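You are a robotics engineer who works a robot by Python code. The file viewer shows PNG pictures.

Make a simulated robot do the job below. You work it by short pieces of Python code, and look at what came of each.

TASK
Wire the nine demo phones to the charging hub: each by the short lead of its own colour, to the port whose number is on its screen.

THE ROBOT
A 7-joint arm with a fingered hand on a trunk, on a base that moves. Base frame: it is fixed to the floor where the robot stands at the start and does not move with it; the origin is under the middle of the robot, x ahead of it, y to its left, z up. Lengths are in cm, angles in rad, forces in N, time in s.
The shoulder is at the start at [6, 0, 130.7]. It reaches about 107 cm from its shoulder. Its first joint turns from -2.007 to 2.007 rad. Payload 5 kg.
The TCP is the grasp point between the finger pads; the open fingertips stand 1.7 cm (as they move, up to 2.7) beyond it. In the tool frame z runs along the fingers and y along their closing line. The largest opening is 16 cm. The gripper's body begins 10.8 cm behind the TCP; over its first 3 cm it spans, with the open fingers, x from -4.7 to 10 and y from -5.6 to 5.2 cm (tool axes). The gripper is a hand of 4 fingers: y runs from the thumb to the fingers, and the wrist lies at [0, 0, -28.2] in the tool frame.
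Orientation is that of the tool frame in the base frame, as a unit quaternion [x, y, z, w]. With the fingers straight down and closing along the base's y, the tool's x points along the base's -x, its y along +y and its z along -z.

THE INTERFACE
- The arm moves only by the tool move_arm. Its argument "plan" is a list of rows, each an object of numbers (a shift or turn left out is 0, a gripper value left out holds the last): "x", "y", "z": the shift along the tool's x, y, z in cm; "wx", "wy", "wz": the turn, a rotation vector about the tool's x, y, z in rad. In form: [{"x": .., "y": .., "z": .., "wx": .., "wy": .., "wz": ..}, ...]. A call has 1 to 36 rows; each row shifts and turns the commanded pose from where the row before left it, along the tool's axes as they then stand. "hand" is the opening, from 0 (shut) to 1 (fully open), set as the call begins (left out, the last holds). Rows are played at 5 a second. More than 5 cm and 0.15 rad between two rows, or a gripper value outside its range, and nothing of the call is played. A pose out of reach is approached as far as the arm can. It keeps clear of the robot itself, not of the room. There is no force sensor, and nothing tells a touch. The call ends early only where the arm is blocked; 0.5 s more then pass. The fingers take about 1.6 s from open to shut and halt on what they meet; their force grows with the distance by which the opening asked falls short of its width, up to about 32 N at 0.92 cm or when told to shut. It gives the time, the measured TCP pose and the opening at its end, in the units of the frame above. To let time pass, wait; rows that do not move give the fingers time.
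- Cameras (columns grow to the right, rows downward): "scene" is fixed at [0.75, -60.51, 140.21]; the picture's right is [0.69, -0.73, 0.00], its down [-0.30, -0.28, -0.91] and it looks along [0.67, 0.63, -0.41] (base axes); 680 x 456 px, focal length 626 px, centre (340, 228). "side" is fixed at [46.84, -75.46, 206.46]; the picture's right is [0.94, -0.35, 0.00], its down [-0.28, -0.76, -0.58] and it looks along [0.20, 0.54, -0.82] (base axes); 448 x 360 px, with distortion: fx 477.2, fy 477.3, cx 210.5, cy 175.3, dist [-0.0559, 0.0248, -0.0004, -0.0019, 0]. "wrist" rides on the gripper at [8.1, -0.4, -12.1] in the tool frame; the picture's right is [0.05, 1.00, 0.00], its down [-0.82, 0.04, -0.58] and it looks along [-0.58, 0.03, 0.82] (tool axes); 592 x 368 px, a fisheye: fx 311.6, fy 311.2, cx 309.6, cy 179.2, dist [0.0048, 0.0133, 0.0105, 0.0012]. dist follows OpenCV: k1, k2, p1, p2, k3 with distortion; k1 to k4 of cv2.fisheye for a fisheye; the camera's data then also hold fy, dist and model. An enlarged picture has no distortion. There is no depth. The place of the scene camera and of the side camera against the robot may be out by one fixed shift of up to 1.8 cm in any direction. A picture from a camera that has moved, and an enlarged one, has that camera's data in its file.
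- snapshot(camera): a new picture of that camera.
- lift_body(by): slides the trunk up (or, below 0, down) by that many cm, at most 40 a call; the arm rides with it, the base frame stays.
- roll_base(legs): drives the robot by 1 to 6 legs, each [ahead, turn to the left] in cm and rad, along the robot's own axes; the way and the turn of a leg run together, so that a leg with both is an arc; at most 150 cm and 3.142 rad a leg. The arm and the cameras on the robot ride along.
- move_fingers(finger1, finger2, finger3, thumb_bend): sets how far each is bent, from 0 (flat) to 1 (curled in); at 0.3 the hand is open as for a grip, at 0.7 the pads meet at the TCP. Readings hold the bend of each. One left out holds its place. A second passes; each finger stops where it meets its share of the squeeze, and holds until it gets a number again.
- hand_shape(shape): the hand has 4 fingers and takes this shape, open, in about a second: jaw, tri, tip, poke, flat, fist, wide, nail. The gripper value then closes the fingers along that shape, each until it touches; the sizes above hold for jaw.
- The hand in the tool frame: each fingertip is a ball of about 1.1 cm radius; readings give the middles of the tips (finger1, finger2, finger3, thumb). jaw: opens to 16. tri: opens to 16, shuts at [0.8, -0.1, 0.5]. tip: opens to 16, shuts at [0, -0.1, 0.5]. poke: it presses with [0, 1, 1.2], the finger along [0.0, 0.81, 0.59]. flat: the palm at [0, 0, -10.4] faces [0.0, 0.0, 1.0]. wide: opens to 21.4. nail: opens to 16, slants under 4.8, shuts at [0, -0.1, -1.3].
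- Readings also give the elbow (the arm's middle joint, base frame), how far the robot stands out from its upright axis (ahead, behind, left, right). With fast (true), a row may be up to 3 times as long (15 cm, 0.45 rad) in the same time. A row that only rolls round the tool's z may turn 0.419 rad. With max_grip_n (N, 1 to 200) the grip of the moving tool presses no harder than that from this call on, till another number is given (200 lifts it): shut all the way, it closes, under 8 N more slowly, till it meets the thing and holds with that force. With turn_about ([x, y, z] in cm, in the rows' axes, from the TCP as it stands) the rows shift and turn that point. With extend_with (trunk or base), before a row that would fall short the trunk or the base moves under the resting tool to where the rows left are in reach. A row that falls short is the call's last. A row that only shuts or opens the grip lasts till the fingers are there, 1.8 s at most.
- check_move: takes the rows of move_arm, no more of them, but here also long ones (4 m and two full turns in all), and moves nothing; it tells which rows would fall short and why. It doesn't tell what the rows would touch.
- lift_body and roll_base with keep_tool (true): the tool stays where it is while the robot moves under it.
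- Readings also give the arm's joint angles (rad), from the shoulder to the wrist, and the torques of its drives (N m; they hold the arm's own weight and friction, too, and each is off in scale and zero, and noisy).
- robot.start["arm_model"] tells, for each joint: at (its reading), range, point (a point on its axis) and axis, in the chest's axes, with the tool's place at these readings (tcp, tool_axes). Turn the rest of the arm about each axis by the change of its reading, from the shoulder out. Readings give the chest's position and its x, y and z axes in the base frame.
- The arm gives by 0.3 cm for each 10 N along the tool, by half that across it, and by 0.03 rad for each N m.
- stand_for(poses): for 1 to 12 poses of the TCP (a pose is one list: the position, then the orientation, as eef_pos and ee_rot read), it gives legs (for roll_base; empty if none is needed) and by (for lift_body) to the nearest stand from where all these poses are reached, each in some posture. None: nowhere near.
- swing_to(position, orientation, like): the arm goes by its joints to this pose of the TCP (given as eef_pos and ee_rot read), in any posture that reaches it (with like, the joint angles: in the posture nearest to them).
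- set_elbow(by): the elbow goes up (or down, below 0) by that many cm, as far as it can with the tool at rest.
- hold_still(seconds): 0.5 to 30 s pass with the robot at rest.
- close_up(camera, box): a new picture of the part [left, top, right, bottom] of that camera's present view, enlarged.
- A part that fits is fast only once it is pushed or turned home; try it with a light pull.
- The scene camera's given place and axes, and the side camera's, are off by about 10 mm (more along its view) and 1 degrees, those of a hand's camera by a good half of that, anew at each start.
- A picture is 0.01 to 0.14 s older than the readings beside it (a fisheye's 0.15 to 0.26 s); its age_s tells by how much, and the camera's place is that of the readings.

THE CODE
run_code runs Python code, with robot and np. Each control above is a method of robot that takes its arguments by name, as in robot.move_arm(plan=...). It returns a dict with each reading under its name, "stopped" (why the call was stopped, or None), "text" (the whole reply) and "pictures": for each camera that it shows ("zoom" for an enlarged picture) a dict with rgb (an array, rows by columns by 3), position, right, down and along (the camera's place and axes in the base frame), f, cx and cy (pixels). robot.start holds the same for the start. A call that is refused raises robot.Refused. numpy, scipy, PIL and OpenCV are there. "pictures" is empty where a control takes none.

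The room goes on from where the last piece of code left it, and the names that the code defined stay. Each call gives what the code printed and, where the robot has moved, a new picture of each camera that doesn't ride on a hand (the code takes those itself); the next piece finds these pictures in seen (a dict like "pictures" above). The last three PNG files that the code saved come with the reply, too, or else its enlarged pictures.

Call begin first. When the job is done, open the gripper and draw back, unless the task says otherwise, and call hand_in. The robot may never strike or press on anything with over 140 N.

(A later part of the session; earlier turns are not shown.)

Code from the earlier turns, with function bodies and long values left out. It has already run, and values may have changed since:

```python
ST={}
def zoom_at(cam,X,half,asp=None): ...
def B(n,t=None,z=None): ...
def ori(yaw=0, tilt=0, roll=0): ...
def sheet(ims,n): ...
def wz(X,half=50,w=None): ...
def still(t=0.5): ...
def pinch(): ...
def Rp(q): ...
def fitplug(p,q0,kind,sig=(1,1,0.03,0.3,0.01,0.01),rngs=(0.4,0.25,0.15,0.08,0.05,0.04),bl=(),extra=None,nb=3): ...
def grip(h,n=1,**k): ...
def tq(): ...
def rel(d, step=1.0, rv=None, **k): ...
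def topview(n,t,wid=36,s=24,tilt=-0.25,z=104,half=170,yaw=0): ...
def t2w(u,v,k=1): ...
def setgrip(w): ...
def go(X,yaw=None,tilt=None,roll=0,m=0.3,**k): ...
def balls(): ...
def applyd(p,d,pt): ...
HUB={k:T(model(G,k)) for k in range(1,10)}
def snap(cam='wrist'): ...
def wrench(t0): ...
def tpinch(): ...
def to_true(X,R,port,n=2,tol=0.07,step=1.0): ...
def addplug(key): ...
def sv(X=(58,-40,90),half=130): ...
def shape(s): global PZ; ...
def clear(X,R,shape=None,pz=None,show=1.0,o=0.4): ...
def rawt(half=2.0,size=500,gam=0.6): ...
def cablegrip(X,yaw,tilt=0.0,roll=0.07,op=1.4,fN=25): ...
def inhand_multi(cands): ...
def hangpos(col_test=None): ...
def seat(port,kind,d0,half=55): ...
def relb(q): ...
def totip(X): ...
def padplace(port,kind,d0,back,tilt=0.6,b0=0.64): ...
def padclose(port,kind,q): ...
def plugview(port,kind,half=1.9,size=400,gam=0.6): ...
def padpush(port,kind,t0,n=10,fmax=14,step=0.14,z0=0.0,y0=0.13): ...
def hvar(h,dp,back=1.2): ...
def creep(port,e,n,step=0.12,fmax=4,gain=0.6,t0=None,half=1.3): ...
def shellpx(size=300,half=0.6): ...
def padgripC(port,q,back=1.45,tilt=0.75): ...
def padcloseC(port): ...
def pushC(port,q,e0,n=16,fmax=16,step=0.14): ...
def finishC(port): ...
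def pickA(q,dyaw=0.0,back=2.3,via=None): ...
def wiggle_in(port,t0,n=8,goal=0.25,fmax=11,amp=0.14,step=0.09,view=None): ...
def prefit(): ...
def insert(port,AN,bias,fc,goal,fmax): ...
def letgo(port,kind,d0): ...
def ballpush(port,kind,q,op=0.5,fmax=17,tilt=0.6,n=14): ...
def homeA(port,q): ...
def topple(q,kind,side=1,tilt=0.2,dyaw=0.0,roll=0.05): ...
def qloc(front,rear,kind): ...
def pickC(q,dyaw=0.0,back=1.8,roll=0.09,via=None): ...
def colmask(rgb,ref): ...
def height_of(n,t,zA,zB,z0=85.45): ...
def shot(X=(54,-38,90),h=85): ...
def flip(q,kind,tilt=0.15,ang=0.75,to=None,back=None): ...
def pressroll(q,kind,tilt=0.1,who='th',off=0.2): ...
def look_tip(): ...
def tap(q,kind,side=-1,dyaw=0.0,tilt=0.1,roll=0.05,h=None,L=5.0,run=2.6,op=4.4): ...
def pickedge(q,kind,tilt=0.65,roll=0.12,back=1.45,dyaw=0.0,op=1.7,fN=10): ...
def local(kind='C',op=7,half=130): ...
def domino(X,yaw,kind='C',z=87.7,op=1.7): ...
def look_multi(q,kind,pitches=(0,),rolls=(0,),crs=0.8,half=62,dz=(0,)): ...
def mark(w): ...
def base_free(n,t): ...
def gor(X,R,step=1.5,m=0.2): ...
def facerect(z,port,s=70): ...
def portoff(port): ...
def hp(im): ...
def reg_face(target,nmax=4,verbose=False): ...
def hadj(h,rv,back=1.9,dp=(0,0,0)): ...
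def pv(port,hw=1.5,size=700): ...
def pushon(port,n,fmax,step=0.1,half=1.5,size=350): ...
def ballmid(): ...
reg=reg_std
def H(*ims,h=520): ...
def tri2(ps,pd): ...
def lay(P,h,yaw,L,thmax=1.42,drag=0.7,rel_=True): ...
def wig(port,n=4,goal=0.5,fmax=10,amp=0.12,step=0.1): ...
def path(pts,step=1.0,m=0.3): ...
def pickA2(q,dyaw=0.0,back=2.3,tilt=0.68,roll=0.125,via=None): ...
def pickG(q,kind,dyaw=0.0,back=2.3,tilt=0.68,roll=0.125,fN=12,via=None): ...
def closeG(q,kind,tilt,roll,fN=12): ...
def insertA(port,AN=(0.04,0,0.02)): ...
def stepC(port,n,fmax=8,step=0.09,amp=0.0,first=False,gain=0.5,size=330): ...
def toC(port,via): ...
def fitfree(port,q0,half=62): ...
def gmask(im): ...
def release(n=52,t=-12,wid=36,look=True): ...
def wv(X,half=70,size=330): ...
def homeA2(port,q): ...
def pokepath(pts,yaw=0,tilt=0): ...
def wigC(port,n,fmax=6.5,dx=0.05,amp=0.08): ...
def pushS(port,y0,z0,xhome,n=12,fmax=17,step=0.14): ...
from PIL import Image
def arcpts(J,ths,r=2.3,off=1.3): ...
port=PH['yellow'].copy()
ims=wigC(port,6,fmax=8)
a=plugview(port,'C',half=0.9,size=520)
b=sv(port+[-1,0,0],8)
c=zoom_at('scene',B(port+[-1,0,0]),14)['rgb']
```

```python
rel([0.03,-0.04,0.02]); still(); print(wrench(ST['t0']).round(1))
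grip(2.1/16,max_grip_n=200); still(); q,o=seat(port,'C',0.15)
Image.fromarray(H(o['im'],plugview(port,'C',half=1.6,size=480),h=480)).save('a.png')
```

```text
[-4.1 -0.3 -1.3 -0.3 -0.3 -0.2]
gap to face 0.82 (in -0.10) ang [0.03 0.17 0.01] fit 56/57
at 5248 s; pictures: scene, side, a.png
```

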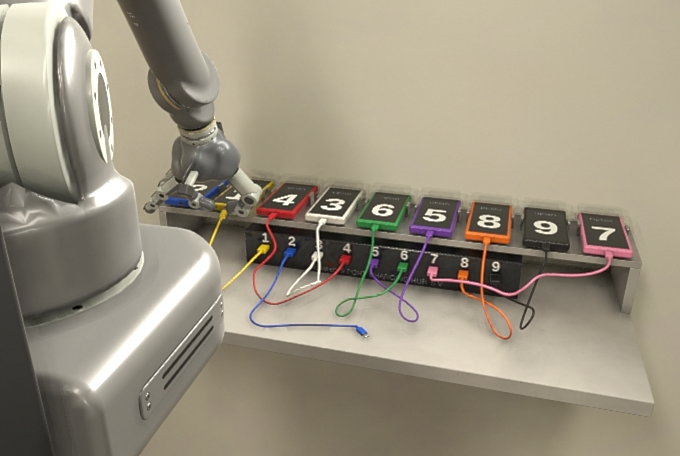

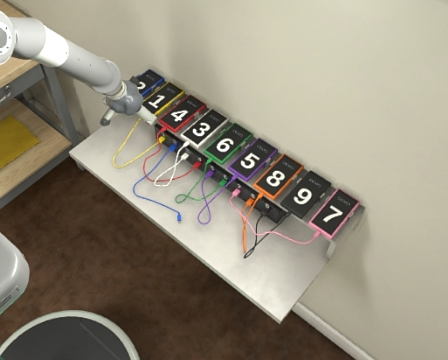

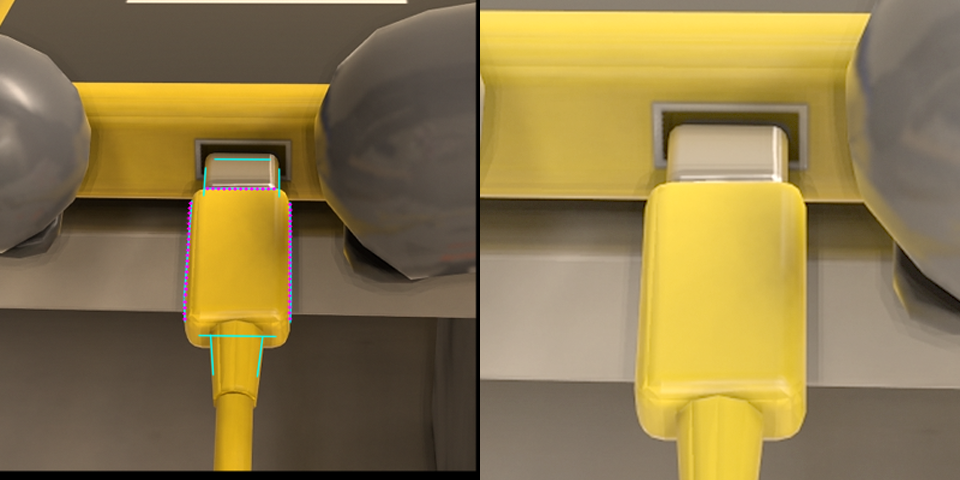

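```python
b=sv(port+[-1,0,0],8); c=zoom_at('scene',B(port+[-1,0,0]),14)['rgb']
print(q-np.r_[port,0,0,0], (q[:3]+0.72*Rp(q)[:,0]-port).round(2), (tpinch()-port).round(2))
Image.fromarray(H(b,c,h=480)).save('a.png')
```

```text
[-0.816 -0.005 -0.138  0.033  0.172  0.013] [-0.11  0.02 -0.01] [-2.09  0.22  1.25]
at 5248 s; pictures: a.png
```

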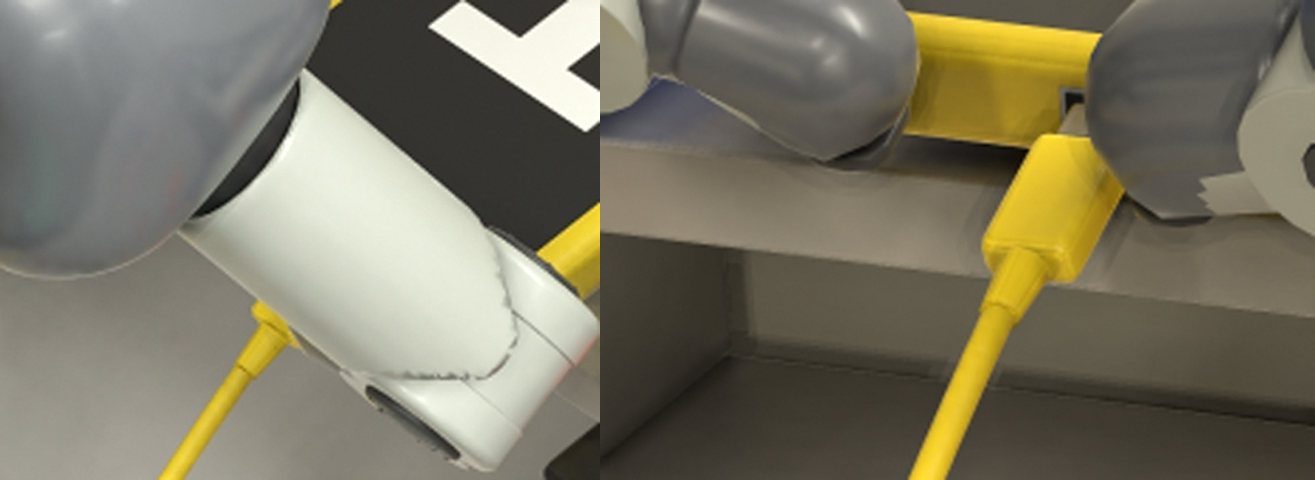

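```python
rel([-0.1,-0.2,0.5],0.3); q0=q.copy(); q,o=padgripC(port,q)
print(q-np.r_[port,0,0,0])
Image.fromarray(H(o['im'],plugview(port,'C',half=1.6,size=480),zoom_at('scene',B(port+[-1,0,0]),14)['rgb'],h=480)).save('a.png')
```

```text
clear [('f2', 'phones', 0.28), ('th', 'phones', 0.03)]
gap to face 1.20 (in -0.48) ang [ 0.06  0.06 -0.01] fit 31/36
at [-0.03 -0.11  0.03] [array([-1.03,  2.29, -0.08]), array([-1.26, -2.09, -0.23])] [ 0.03 -0.18  0.16]
gap to face 1.14 (in -0.42) ang [ 0.06  0.07 -0.01] fit 32/36
at [ 0.01 -0.18  0.12] [array([-1.06,  2.21, -0.  ]), array([-1.29, -2.16, -0.13])] [-0.01 -0.1   0.06]
gap to face 0.85 (in -0.13) ang [ 0.06  0.12 -0.01] fit 31/36
at [ 0.01 -0.32  0.18] [array([-1.34,  2.07,  0.16]), array([-1.59, -2.3 ,  0.06])] [-0.01  0.04 -0.11]
gap to face 1.18 (in -0.46) ang [ 0.06  0.07 -0.01] fit 32/36
at [ 0.   -0.31  0.07] [array([-1.02,  2.09, -0.05]), array([-1.28, -2.28, -0.18])] [-0.    0.02  0.12]
[-1.182 -0.058 -0.1    0.064  0.065 -0.013]
at 5257 s; pictures: scene, side, a.png
```

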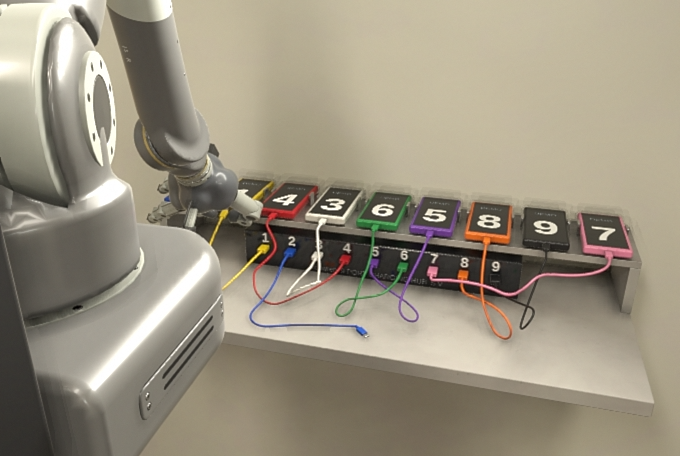

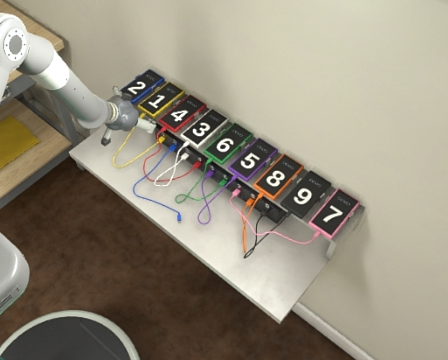

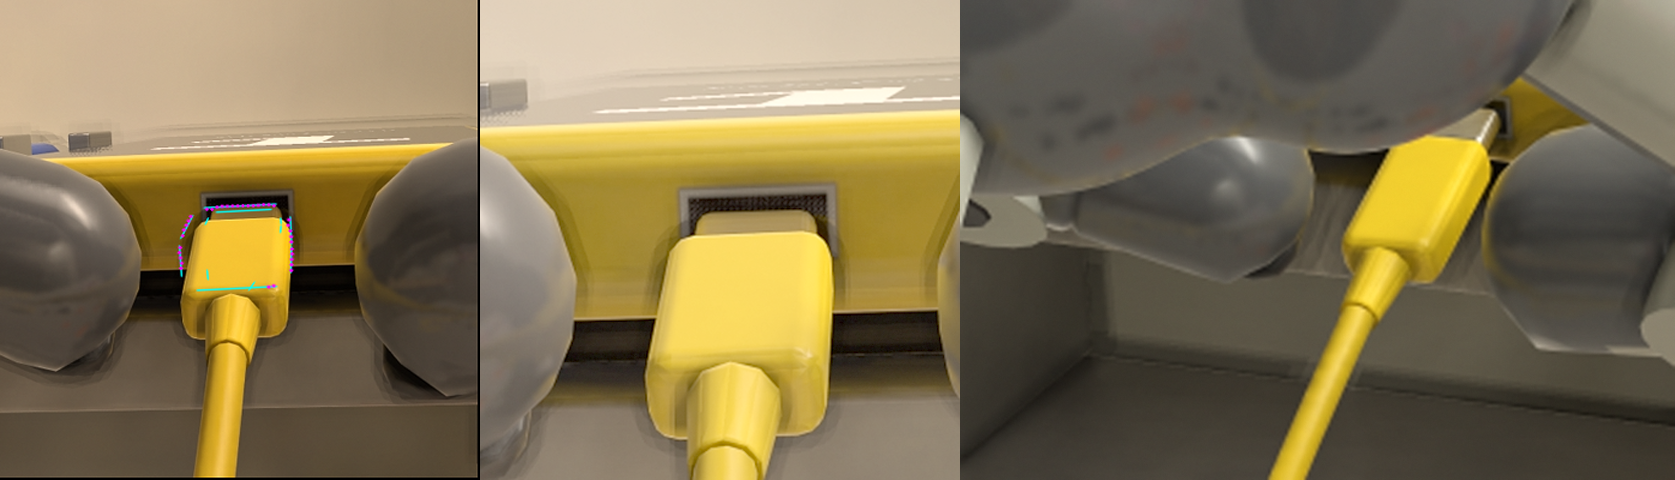

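```python
reg(port); z=applyd(wz(port+[-1.4,0,-0.2],55),ST['d'],ST['p']); bl=[(b[0]+ST['d'][:3],b[1]) for b in balls()]
res=[]
for dp in (0.15,0.2,0.25,0.3):
  for dz in (-0.05,-0.12):
    q1=np.r_[0,0,0,0.03,dp,0]; q1[:3]=port+[-0.05,0,dz]-Rp(q1)[:,0]*0.72
    q2,o=fitplug(z,q1,'C',sig=(0.06,0.1,0.1,0.06,0.1,0.05),bl=bl,rngs=(0.1,0.06,0.04,0.03),nb=9); res.append((o['good'],q2,o))
    print(dp,dz,(q2-np.r_[port,0,0,0]).round(2),(q2[:3]+0.72*Rp(q2)[:,0]-port).round(2),o['good'],o['n'])
res.sort(key=lambda r:-r[0]); q=res[0][1]; print(relb(q),(tpinch()-port).round(2))
Image.fromarray(H(res[0][2]['im'],res[1][2]['im'],h=520)).save('a.png')
```

```text
0.15 -0.05 [-0.73 -0.03 -0.09  0.06  0.29  0.02] [-0.04  0.01  0.12] 30 43
0.15 -0.12 [-0.76 -0.03 -0.24  0.04  0.26 -0.01] [-0.06  0.   -0.05] 41 42
0.2 -0.05 [-0.76 -0.03 -0.23  0.04  0.28 -0.01] [-0.07 -0.   -0.03] 42 43
0.2 -0.12 [-0.77 -0.03 -0.22  0.02  0.33 -0.02] [-0.09 -0.01  0.01] 52 52
0.25 -0.05 [-0.77 -0.03 -0.22  0.02  0.34 -0.02] [-0.09 -0.01  0.02] 52 52
0.25 -0.12 [-0.77 -0.03 -0.22  0.02  0.34 -0.03] [-0.09 -0.01  0.02] 51 52
0.3 -0.05 [-0.76 -0.03 -0.22  0.02  0.34 -0.03] [-0.08 -0.01  0.02] 51 52
0.3 -0.12 [-0.76 -0.03 -0.22  0.02  0.34 -0.03] [-0.08 -0.01  0.02] 51 52
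[array([-1.38,  2.03,  0.6 ]), array([-1.49, -2.34,  0.44])] [-2.23 -0.25 -0.23]
at 5257 s; pictures: a.png
```

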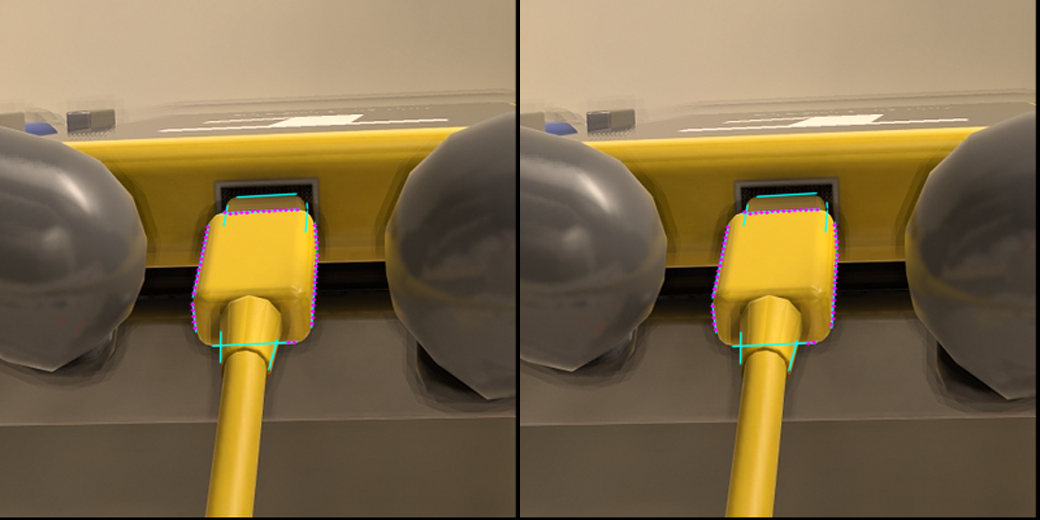

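```python
def refit(q,dps=(0,0.05,-0.05,0.1)):
    reg(port); z=applyd(wz(port+[-1.4,0,-0.2],55),ST['d'],ST['p']); bl=[(b[0]+ST['d'][:3],b[1]) for b in balls()]; res=[]; tip=q[:3]+0.72*Rp(q)[:,0]
    for dp in dps:
        q1=q.copy(); q1[4]+=dp; q1[:3]=tip-Rp(q1)[:,0]*0.72
        q2,o=fitplug(z,q1,'C',sig=(0.06,0.1,0.1,0.06,0.1,0.05),bl=bl,rngs=(0.1,0.06,0.04,0.03),nb=9); res.append((o['good'],q2,o))
    g,q2,o=max(res,key=lambda r:r[0]); print('refit',(q2-np.r_[port,0,0,0]).round(2),'tip',(q2[:3]+0.72*Rp(q2)[:,0]-port).round(2),g,o['n'],relb(q2)); return q2,o
ims=[]
for i in range(3):
    b=relb(q); m=(b[0]+b[1])/2; err=np.array([-1.4-m[0],-((b[0][1]-1.12)-(-b[1][1]-1.28))/2,-m[2]]); print(err.round(2))
    if np.abs(err).max()<0.09: break
    rel(Rp(q)@err); still(); q,o=refit(q); ims.append(o['im'])
ok=np.abs(err).max()<0.15 and o['good']>35
if ok:
    e0,b=padcloseC(port); ims.append(b)
Image.fromarray(H(*ims,h=400)).save('a.png')
```

```text
[ 0.04  0.08 -0.52]
refit [-0.78 -0.04 -0.23  0.02  0.34 -0.01] tip [-0.1  -0.02  0.01] 52 52 [array([-1.41,  2.1 ,  0.09]), array([-1.53, -2.28, -0.03])]
[ 0.07  0.01 -0.03]
fingers 12.62 [0.02, 0.74, 0.0, 0.87] [[2.97, 12.26, -1.27], [0.06, 1.15, -1.22], [-3.06, 12.71, -1.72], [0.01, -1.49, -1.51]]
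F [ 1.6 -0.1  0.3 -0.4  0.1 -0.3] [-2.11 -0.2  -0.72] [-2.1  -0.1  -0.71]
at 5263 s; pictures: scene, side, a.png
```

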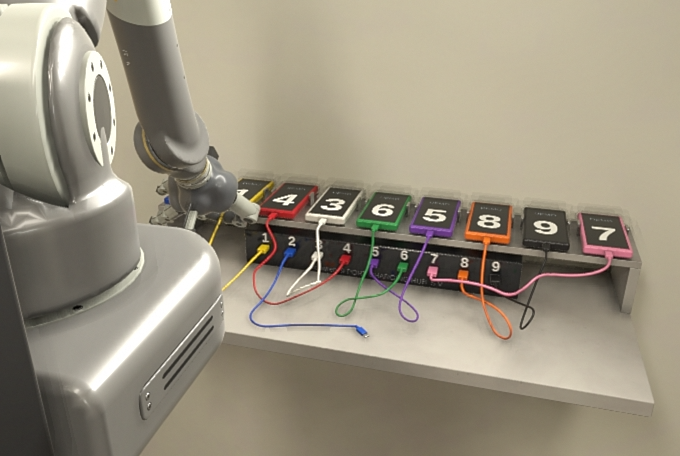

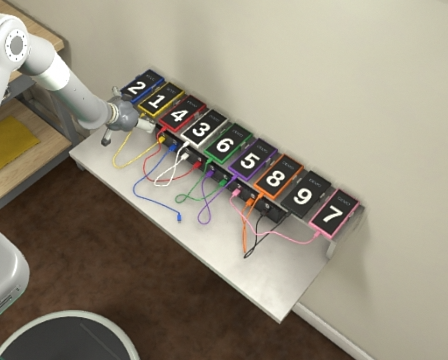

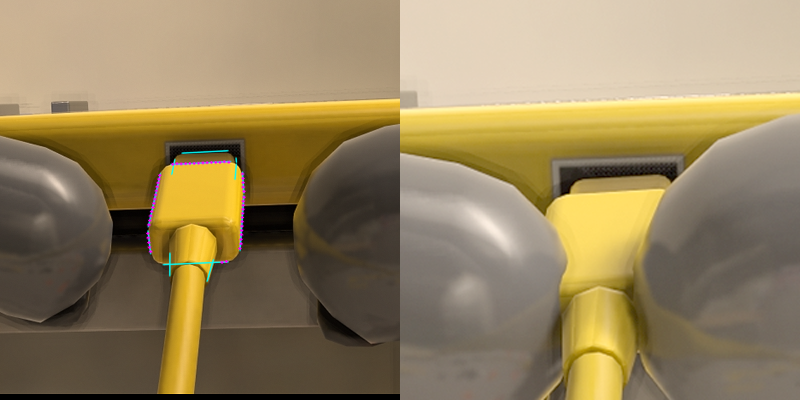

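```python
for tl in (0.41,0.45,0.5,0.55): print(tl,clear(port+[-1.35,-0.1,0],ori(0.05,tl,0.075),o=0.2,show=0.6))
tip=port+np.array([-0.1,-0.1,0.01]); v=tpinch()-tip; ims=[]
for dl in (0.11,0.22,0.31):
    c,s=np.cos(dl),np.sin(dl); X=tip+np.array([c*v[0]+s*v[2],v[1],-s*v[0]+c*v[2]])
    to_true(X,ori(0.05,0.75-dl,0.075),port,n=1,step=0.3); print((tpinch()-port).round(2),(X-port).round(2),wrench(ST['t0']).round(1)); ims.append(plugview(port,'C',half=1.4,size=400))
Image.fromarray(H(*ims,h=400)).save('a.png')
```

```text
0.41 [('f2', 'phones', 0.31), ('th', 'phones', -0.0), ('f3', 'phones', 0.39)]
0.45 [('f2', 'phones', 0.3), ('th', 'phones', 0.0), ('f3', 'phones', 0.5)]
0.5 [('f2', 'phones', 0.3), ('th', 'phones', 0.01)]
0.55 [('f2', 'phones', 0.3), ('th', 'phones', 0.01)]
[-2.19 -0.14 -0.48] [-2.17 -0.1  -0.48] [-1.8 -0.2  0.3  0.8 -0.2  0.6]
[-2.27 -0.15 -0.24] [-2.21 -0.1  -0.25] [-2.  -2.3 -1.4  0.8 -0.9  0.4]
[-2.22 -0.06 -0.01] [-2.23 -0.1  -0.06] [-5.1 -2.1 -2.6  0.7 -1.3  0.3]
at 5267 s; pictures: scene, side, a.png
```

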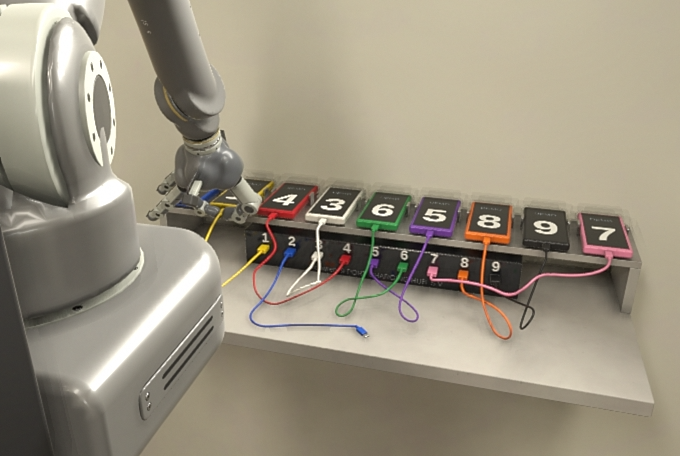

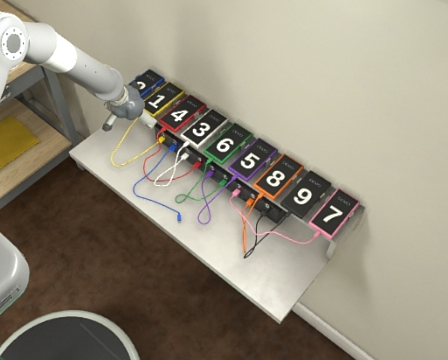

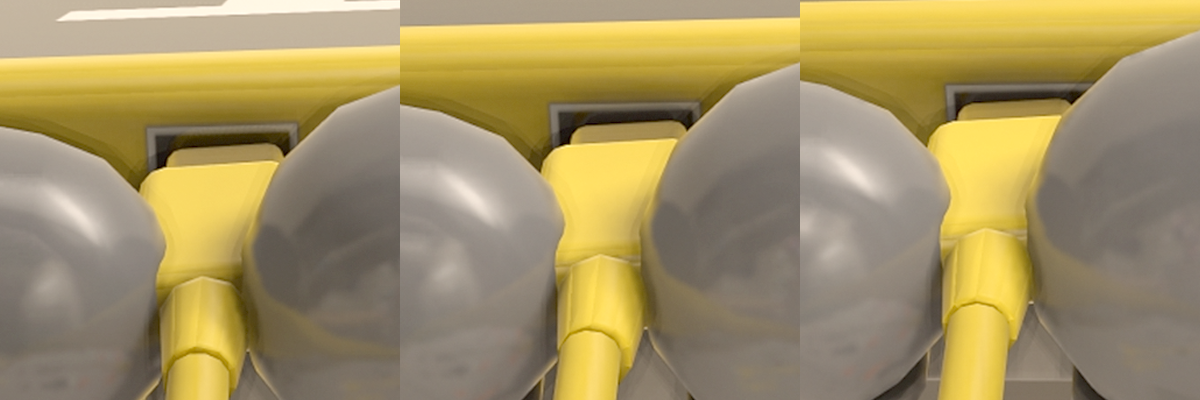

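```python
ims=pushS(port,-0.1,-0.02,-1.44,n=7,fmax=15,step=0.13)
ims.append(plugview(port,'C',half=1.6,size=300))
Image.fromarray(H(*ims,h=380)).save('a.png')
```

```text
F [-6.8 -1.4 -2.1] [-2.15 -0.06 -0.09] 0.003
F [-8.3 -1.8 -2.5] [-2.09 -0.09 -0.07] 0.003
F [-10.1  -1.4  -1.9] [-2.06 -0.1  -0.09] 0.003
F [-10.5  -0.5  -2.6] [-1.98 -0.11 -0.1 ] 0.005
F [-12.8  -1.2  -2.4] [-1.91 -0.09 -0.13] 0.005
F [-13.4  -1.4  -2.5] [-1.89 -0.09 -0.15] 0.004
F [-14.2  -1.8  -3. ] [-1.82 -0.08 -0.1 ] 0.002
at 5274 s; pictures: scene, side, a.png
```

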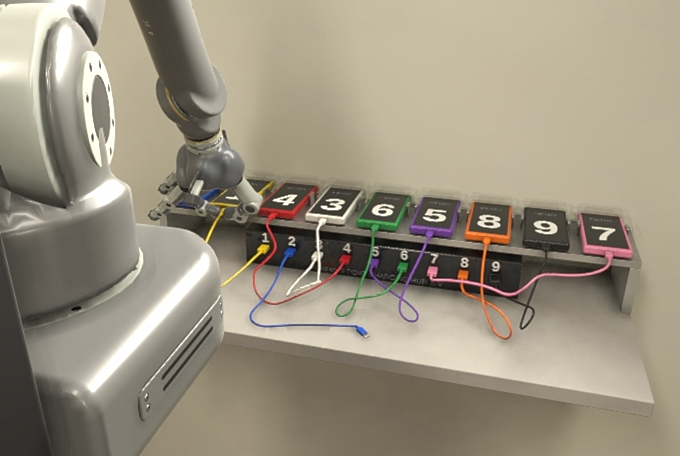

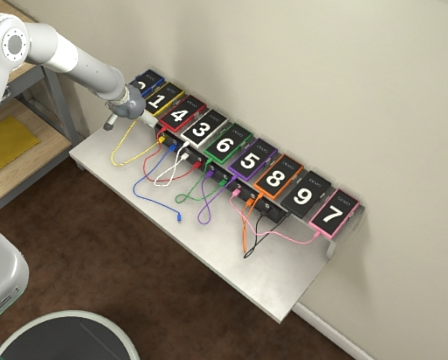

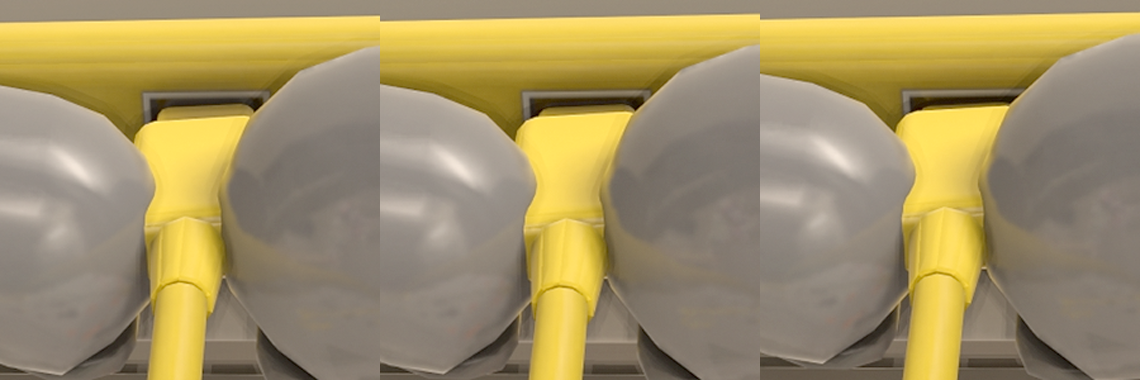

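```python
ims=pushS(port,-0.1,-0.06,-1.40,n=8,fmax=19,step=0.12)
ims.append(plugview(port,'C',half=1.6,size=300))
Image.fromarray(H(*ims,h=380)).save('a.png')
```

```text
F [-15.8  -1.   -2.7] [-1.78 -0.09 -0.06] 0.004
F [-12.9  -1.2  -2.6] [-1.47 -0.07 -0.08] 0.002
F [-13.6  -0.6  -2.9] [-1.44 -0.06 -0.06] 0.004
F [-15.8  -0.3  -2.3] [-1.42 -0.06 -0.1 ] 0.004
F [-18.   -0.3  -2.5] [-1.38 -0.07 -0.15] 0.005
at 5279 s; pictures: scene, side, a.png
```

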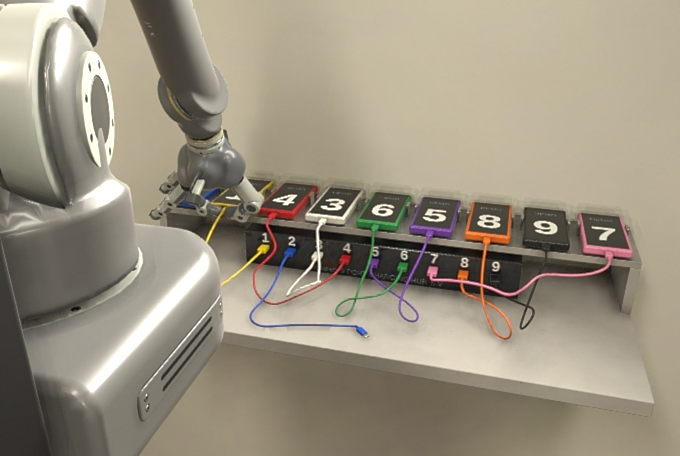

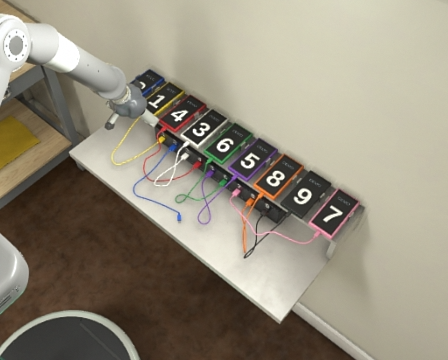

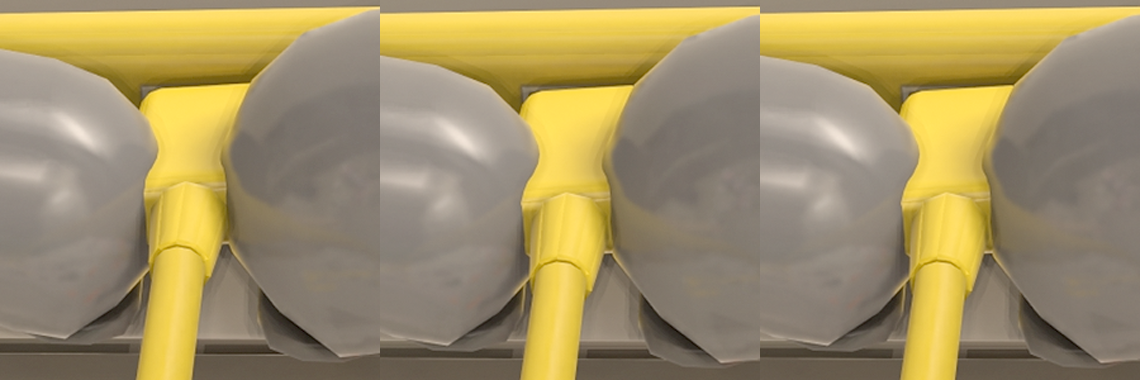

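```python
im=finishC(port); addplug('yellow')
Image.fromarray(im).save('a.png')
```

```text
unloaded [-1.4 -0.6 -0.5  0.9 -1.3  0.5]
gap to face 0.01 (in 0.71) ang [ 0.    0.06 -0.06] fit 45/45
at 5289 s; pictures: scene, side, a.png
```

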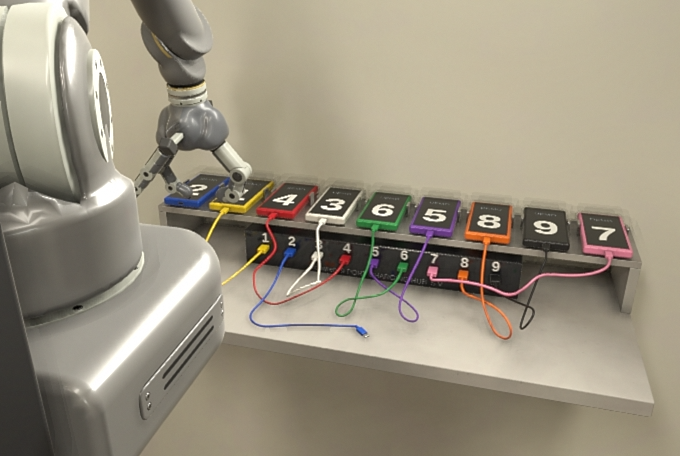

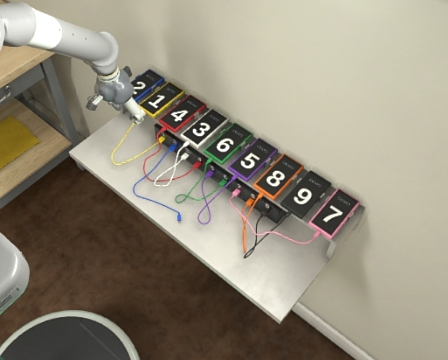

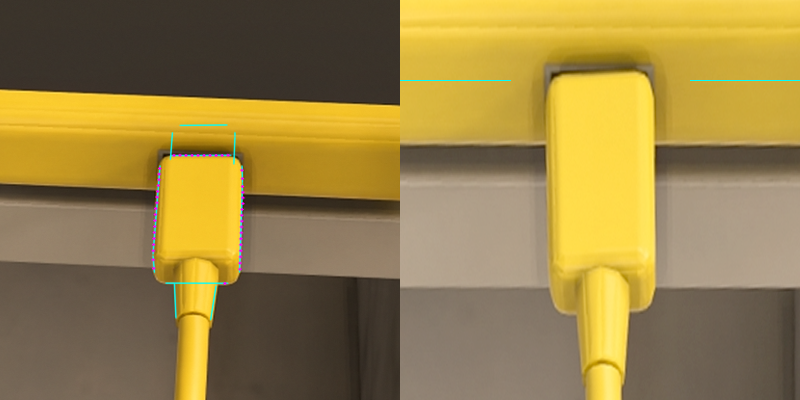

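```python
go([55,-5,106],0,0,0,step=2.5); setgrip(14); im1=topview(52,-6,36,28,z=108,half=190); ST['yaw']=0
im2=topview(50,-27,36,28,z=106,half=190)
Image.fromarray(im1).save('a.png'); Image.fromarray(im2).save('b.png')
```

```text
at 5295 s; pictures: scene, side, a.png, b.png
```

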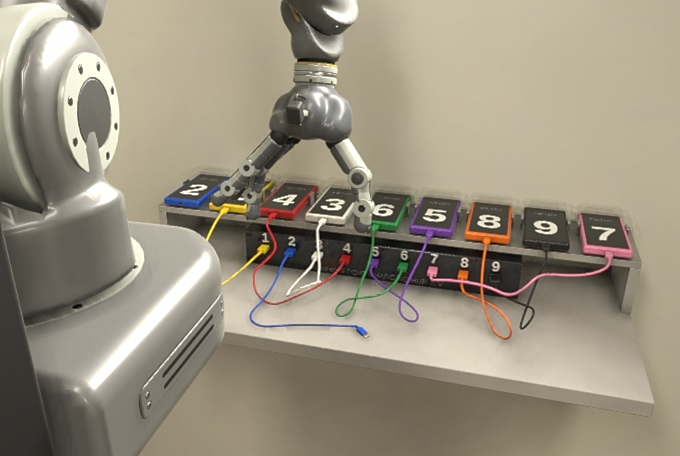

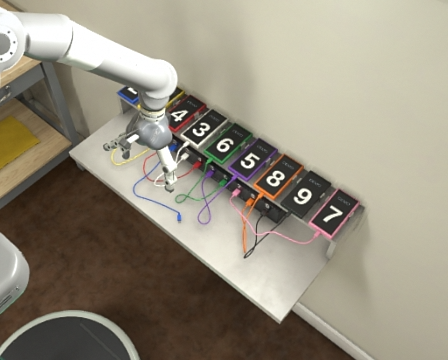

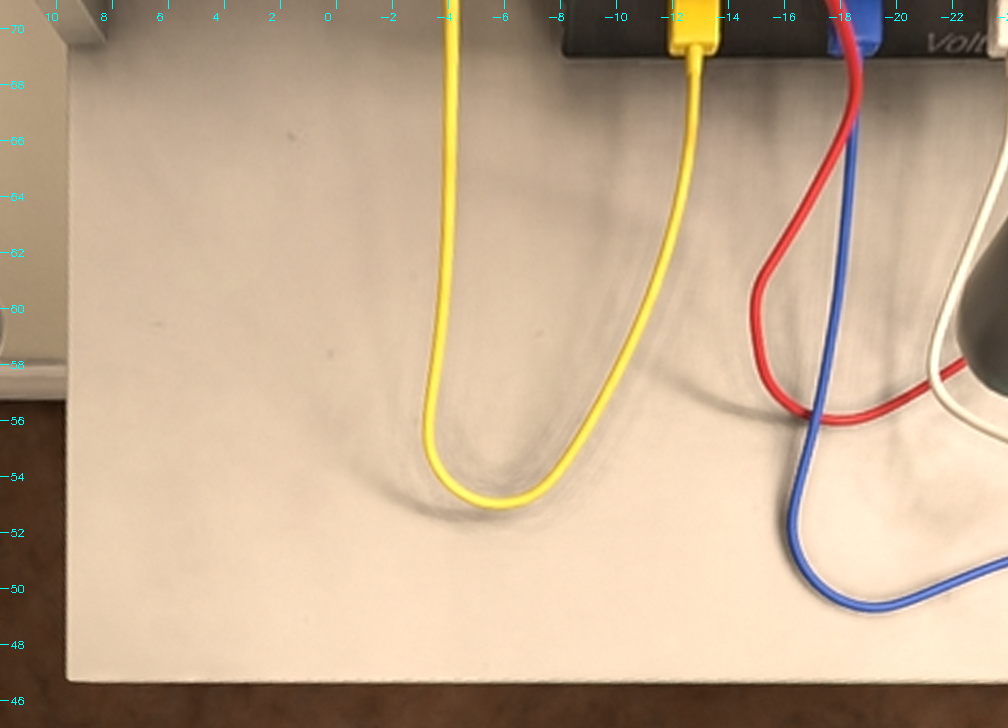

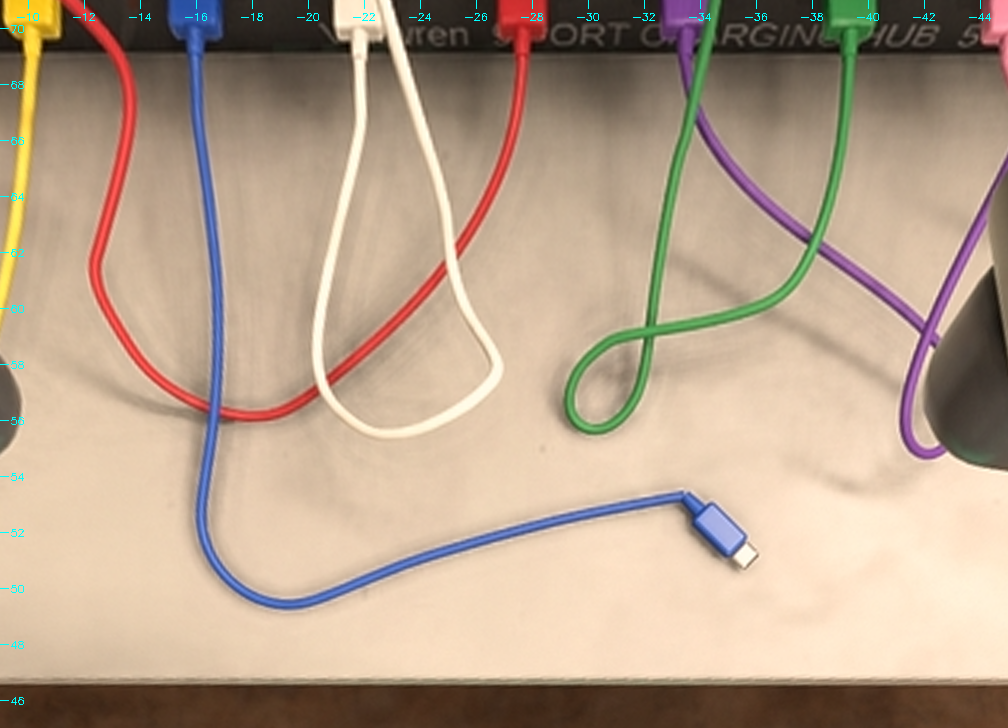

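```python
print(t2w(546,522),t2w(685,495))
go([52,-28,102],0,0,0,step=2.5); shape('poke')
pokepath([(54.2,-28.2),(50.7,-28.6)],0,0)
go([50,-27,102],0,0,0,step=2.5); shape('nail'); setgrip(14); im=topview(50,-27,36,28,z=106,half=190); ST['yaw']=0
Image.fromarray(im).save('a.png')
```

```text
[ 52.357 -28.5  ] [ 53.321 -33.464]
poke 0.0 [0.81, 0.81, 0.81, 0.35] [[3.01, 1.37, -3.93], [0.06, 1.48, -3.88], [-3.08, 1.45, -3.91], [-0.04, 0.04, 0.38]]
touch [ 54.258 -28.12   86.52 ] [-0.297  0.384  5.02 ]
nail 15.99 [0.02, 0.3, 0.02, 0.29] [[3.01, 12.29, -1.28], [-0.05, 9.11, 0.71], [-2.97, 12.5, -1.52], [0.0, -9.34, 0.39]]
at 5329 s; pictures: scene, side, a.png
```

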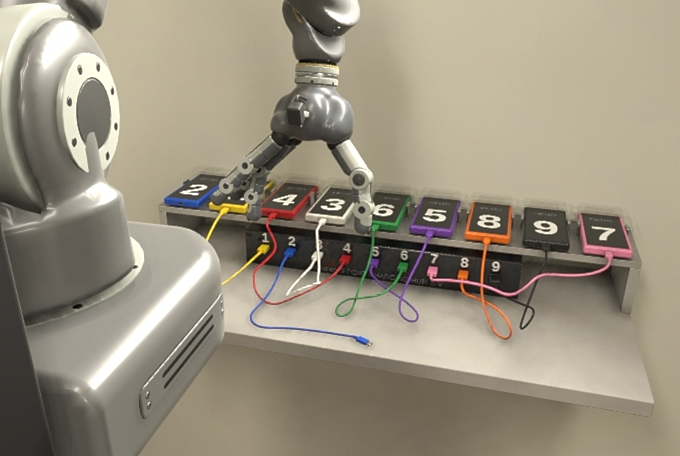

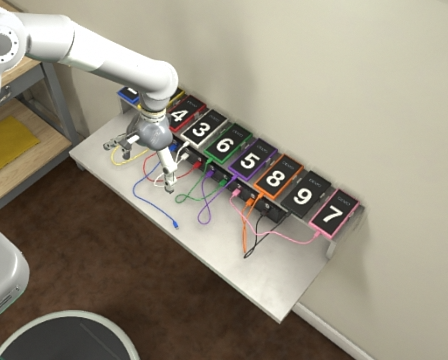

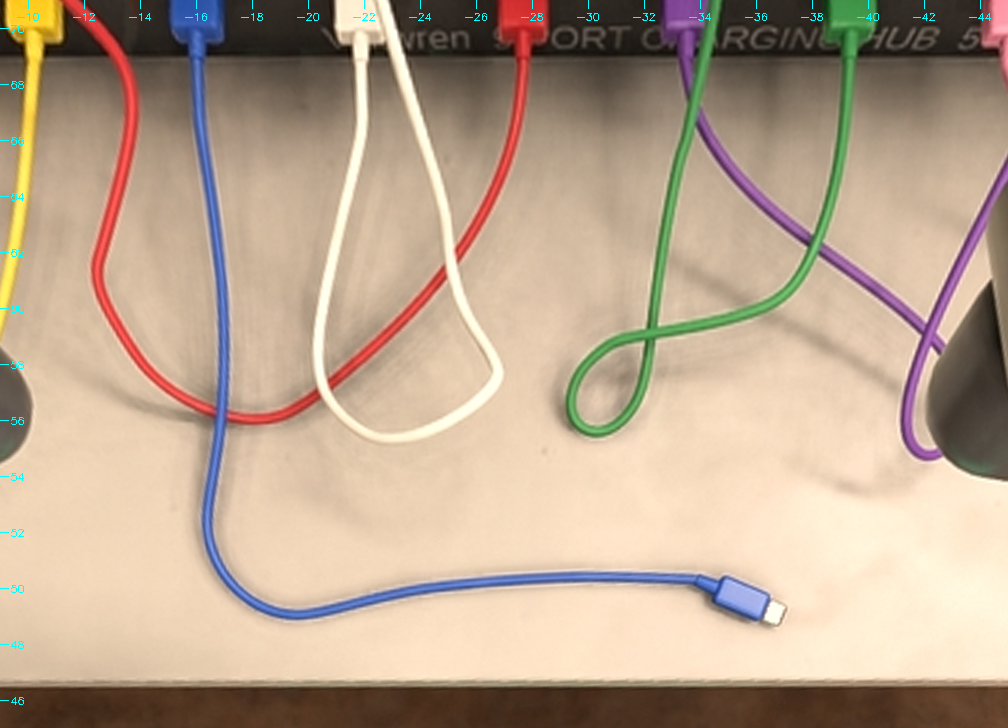

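```python
P=t2w(555,577); print(P)
setgrip(1.4); go([50.4,-28.8,100],0.7,0,-0.03,step=2.5); go([50.4,-28.8,96],1.35,0,-0.03,step=2.5); still(); print(ST['r']['joint angles']); print([ (j['range']) for j in robot.start['arm_model']['joints']] if 'joints' in robot.start['arm_model'] else robot.start['arm_model'])
Image.fromarray(sv([52,-28,88],40)).save('a.png')
```

```text
[ 50.393 -28.821]
[0.33, 0.74, 0.244, 1.984, -0.532, 0.503, -2.801]
{'at': [1.27165, 0.17436, 0.59516, 1.84202, -0.49358, 1.36589, -2.596], 'range': [[-1.95477, 1.95477], [-0.31416, 2.70526], [-2.56563, 2.56563], [0.03491, 2.56563], [-2.86234, 2.86234], [-2.86234, 2.86234], [-3.00197, 3.00197]], 'point': [[6.0, 0.0, -9.99], [6.0, 0.0, 0.01], [6.59, -1.92, 11.44], [11.04, -8.84, 37.54], [21.29, -17.0, 36.08], [40.92, -31.63, 25.33], [40.92, -31.64, 18.33]], 'axis': [[0.0, 0.0, -1.0], [0.9556, 0.2947, 0.0], [0.0511, -0.1657, 0.9848], [0.6286, 0.7717, 0.0972], [0.734, -0.5472, -0.4021], [0.741, 0.4477, -0.5004], [0.0002, -0.0009, -1.0]], 'slides': [False, False, False, False, False, False, False], 'tcp': [40.92, -31.66, -2.84], 'tool_axes': [[-1.0, 0.0015, -0.0002], [0.0015, 1.0, -0.0009], [0.0002, -0.0009, -1.0]]}
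at 5336 s; pictures: scene, side, a.png
```

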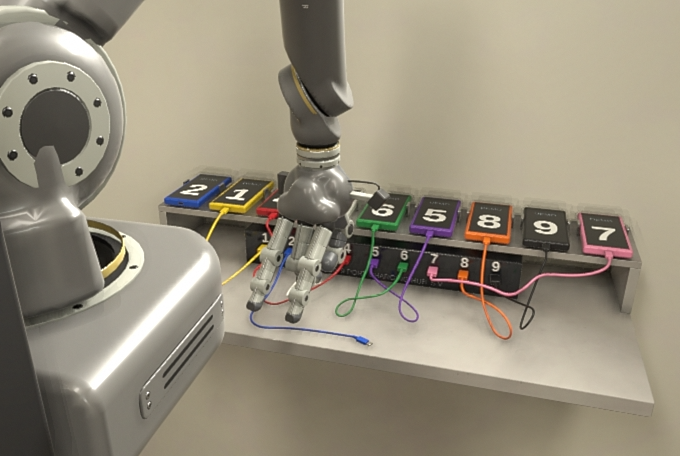

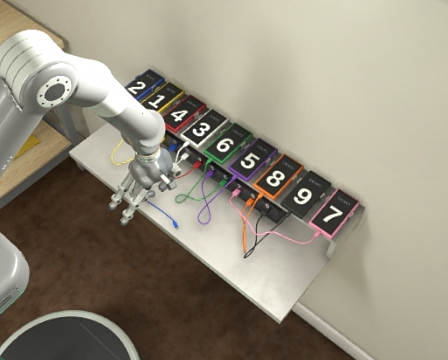

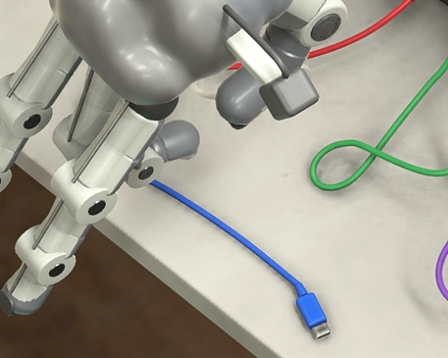

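```python
a=cablegrip(P,1.45,0,roll=-0.03,fN=20); print(pinch(),ST['r']['joint angles'])
Image.fromarray(H(a,sv([50,-30,87],25),h=380)).save('a.png')
```

```text
[]
touch [ 50.273 -28.834  86.002] [0.05  0.228 5.143]
nail 0.0 [0.15, 0.75, 0.15, 0.84] [[3.02, 10.93, -0.26], [-0.06, 0.77, -1.19], [-3.04, 10.91, -0.28], [-0.05, -1.12, -1.24]]
[ 50.468 -28.916  87.567] [0.307, 0.941, 0.216, 1.915, -0.695, 0.367, -2.693]
at 5354 s; pictures: scene, side, a.png
```

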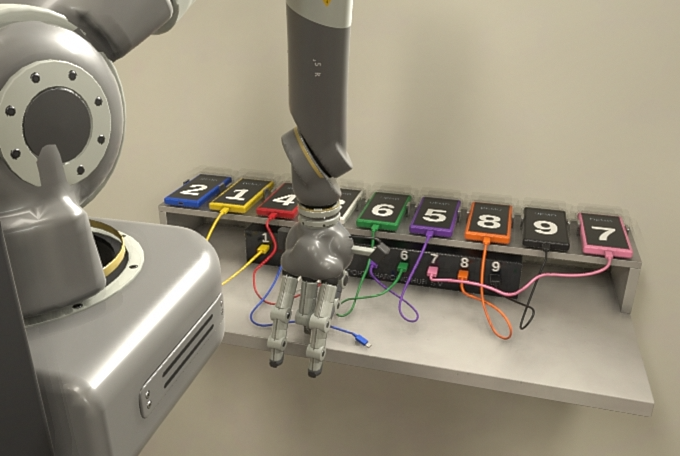

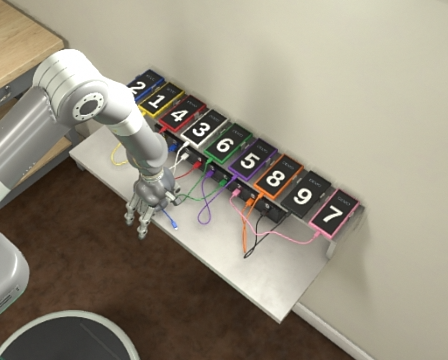

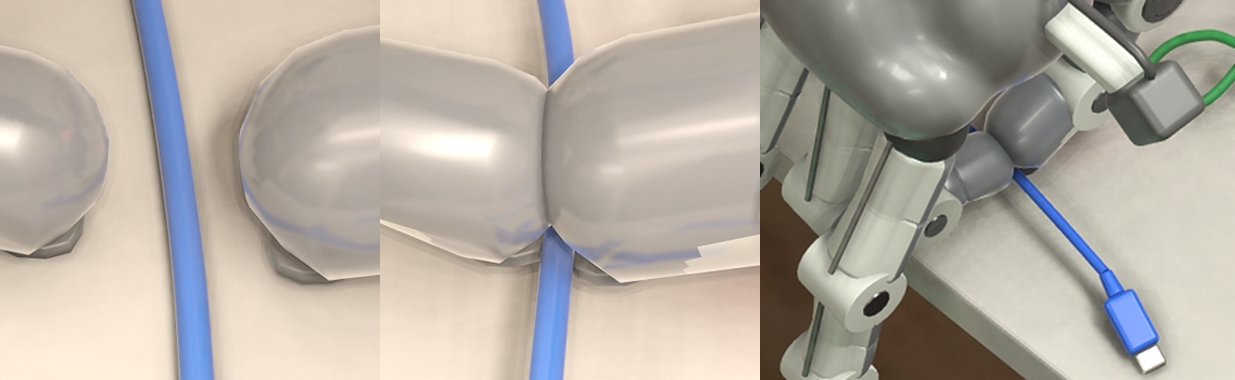

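```python
print(HUB[2])
go([50.0,-28.5,91],1.4,0,0,step=1.2)
go([46.5,-27,91],1.05,0,0,step=1.0,astep=0.1); go([42.5,-23,91],0.5,0,0,step=1.0,astep=0.1); go([40.3,-17,91],0.0,0,0,step=1.0,astep=0.1); still()
Image.fromarray(H(sv([50,-17,88],55),zoom_at('scene',B([50,-17,88]),90)['rgb'],h=520)).save('a.png')
```

```text
[ 69.224 -17.364  88.884]
at 5363 s; pictures: scene, side, a.png
```

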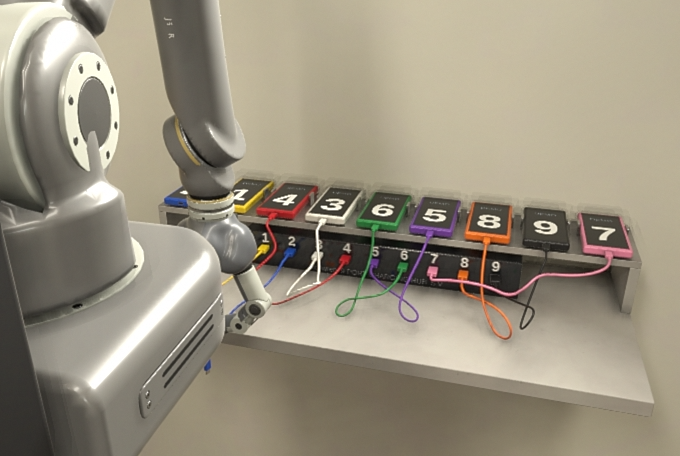

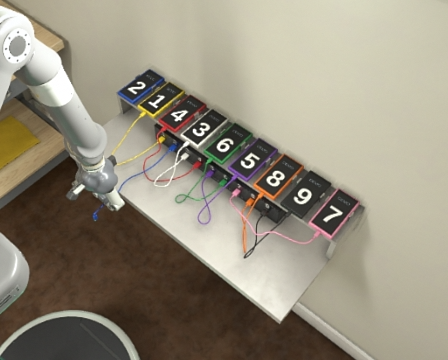

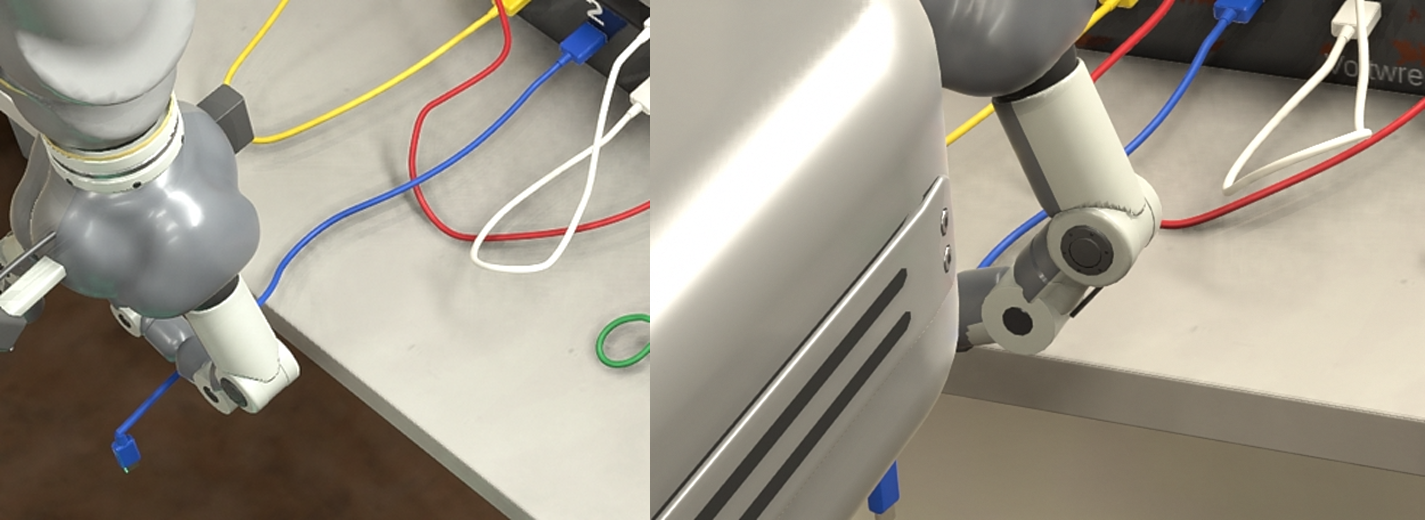

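```python
t0=tq(); go([39.2,-16.5,92],-0.05,0,0,step=0.5); still(); print(wrench(t0).round(1)); a=sv([52,-17,88],45)
go([41.5,-8.5,93],-0.45,0,0,step=1.0,astep=0.1); go([46.5,-2.0,93],-0.9,0,0,step=1.0,astep=0.1); go([52.0,1.0,93],-1.3,0,0,step=1.0,astep=0.1); still()
print(ST['r']['joint angles'])
Image.fromarray(H(a,sv([56,-6,88],50),h=520)).save('a.png'); Image.fromarray(H(snap()['rgb'],h=560)).save('b.png')
```

```text
[-1.  -1.1  1.4  0.7 -0.2  0. ]
[-0.757, 0.965, -0.433, 1.676, 0.412, 0.742, -0.449]
at 5372 s; pictures: scene, side, a.png, b.png
```

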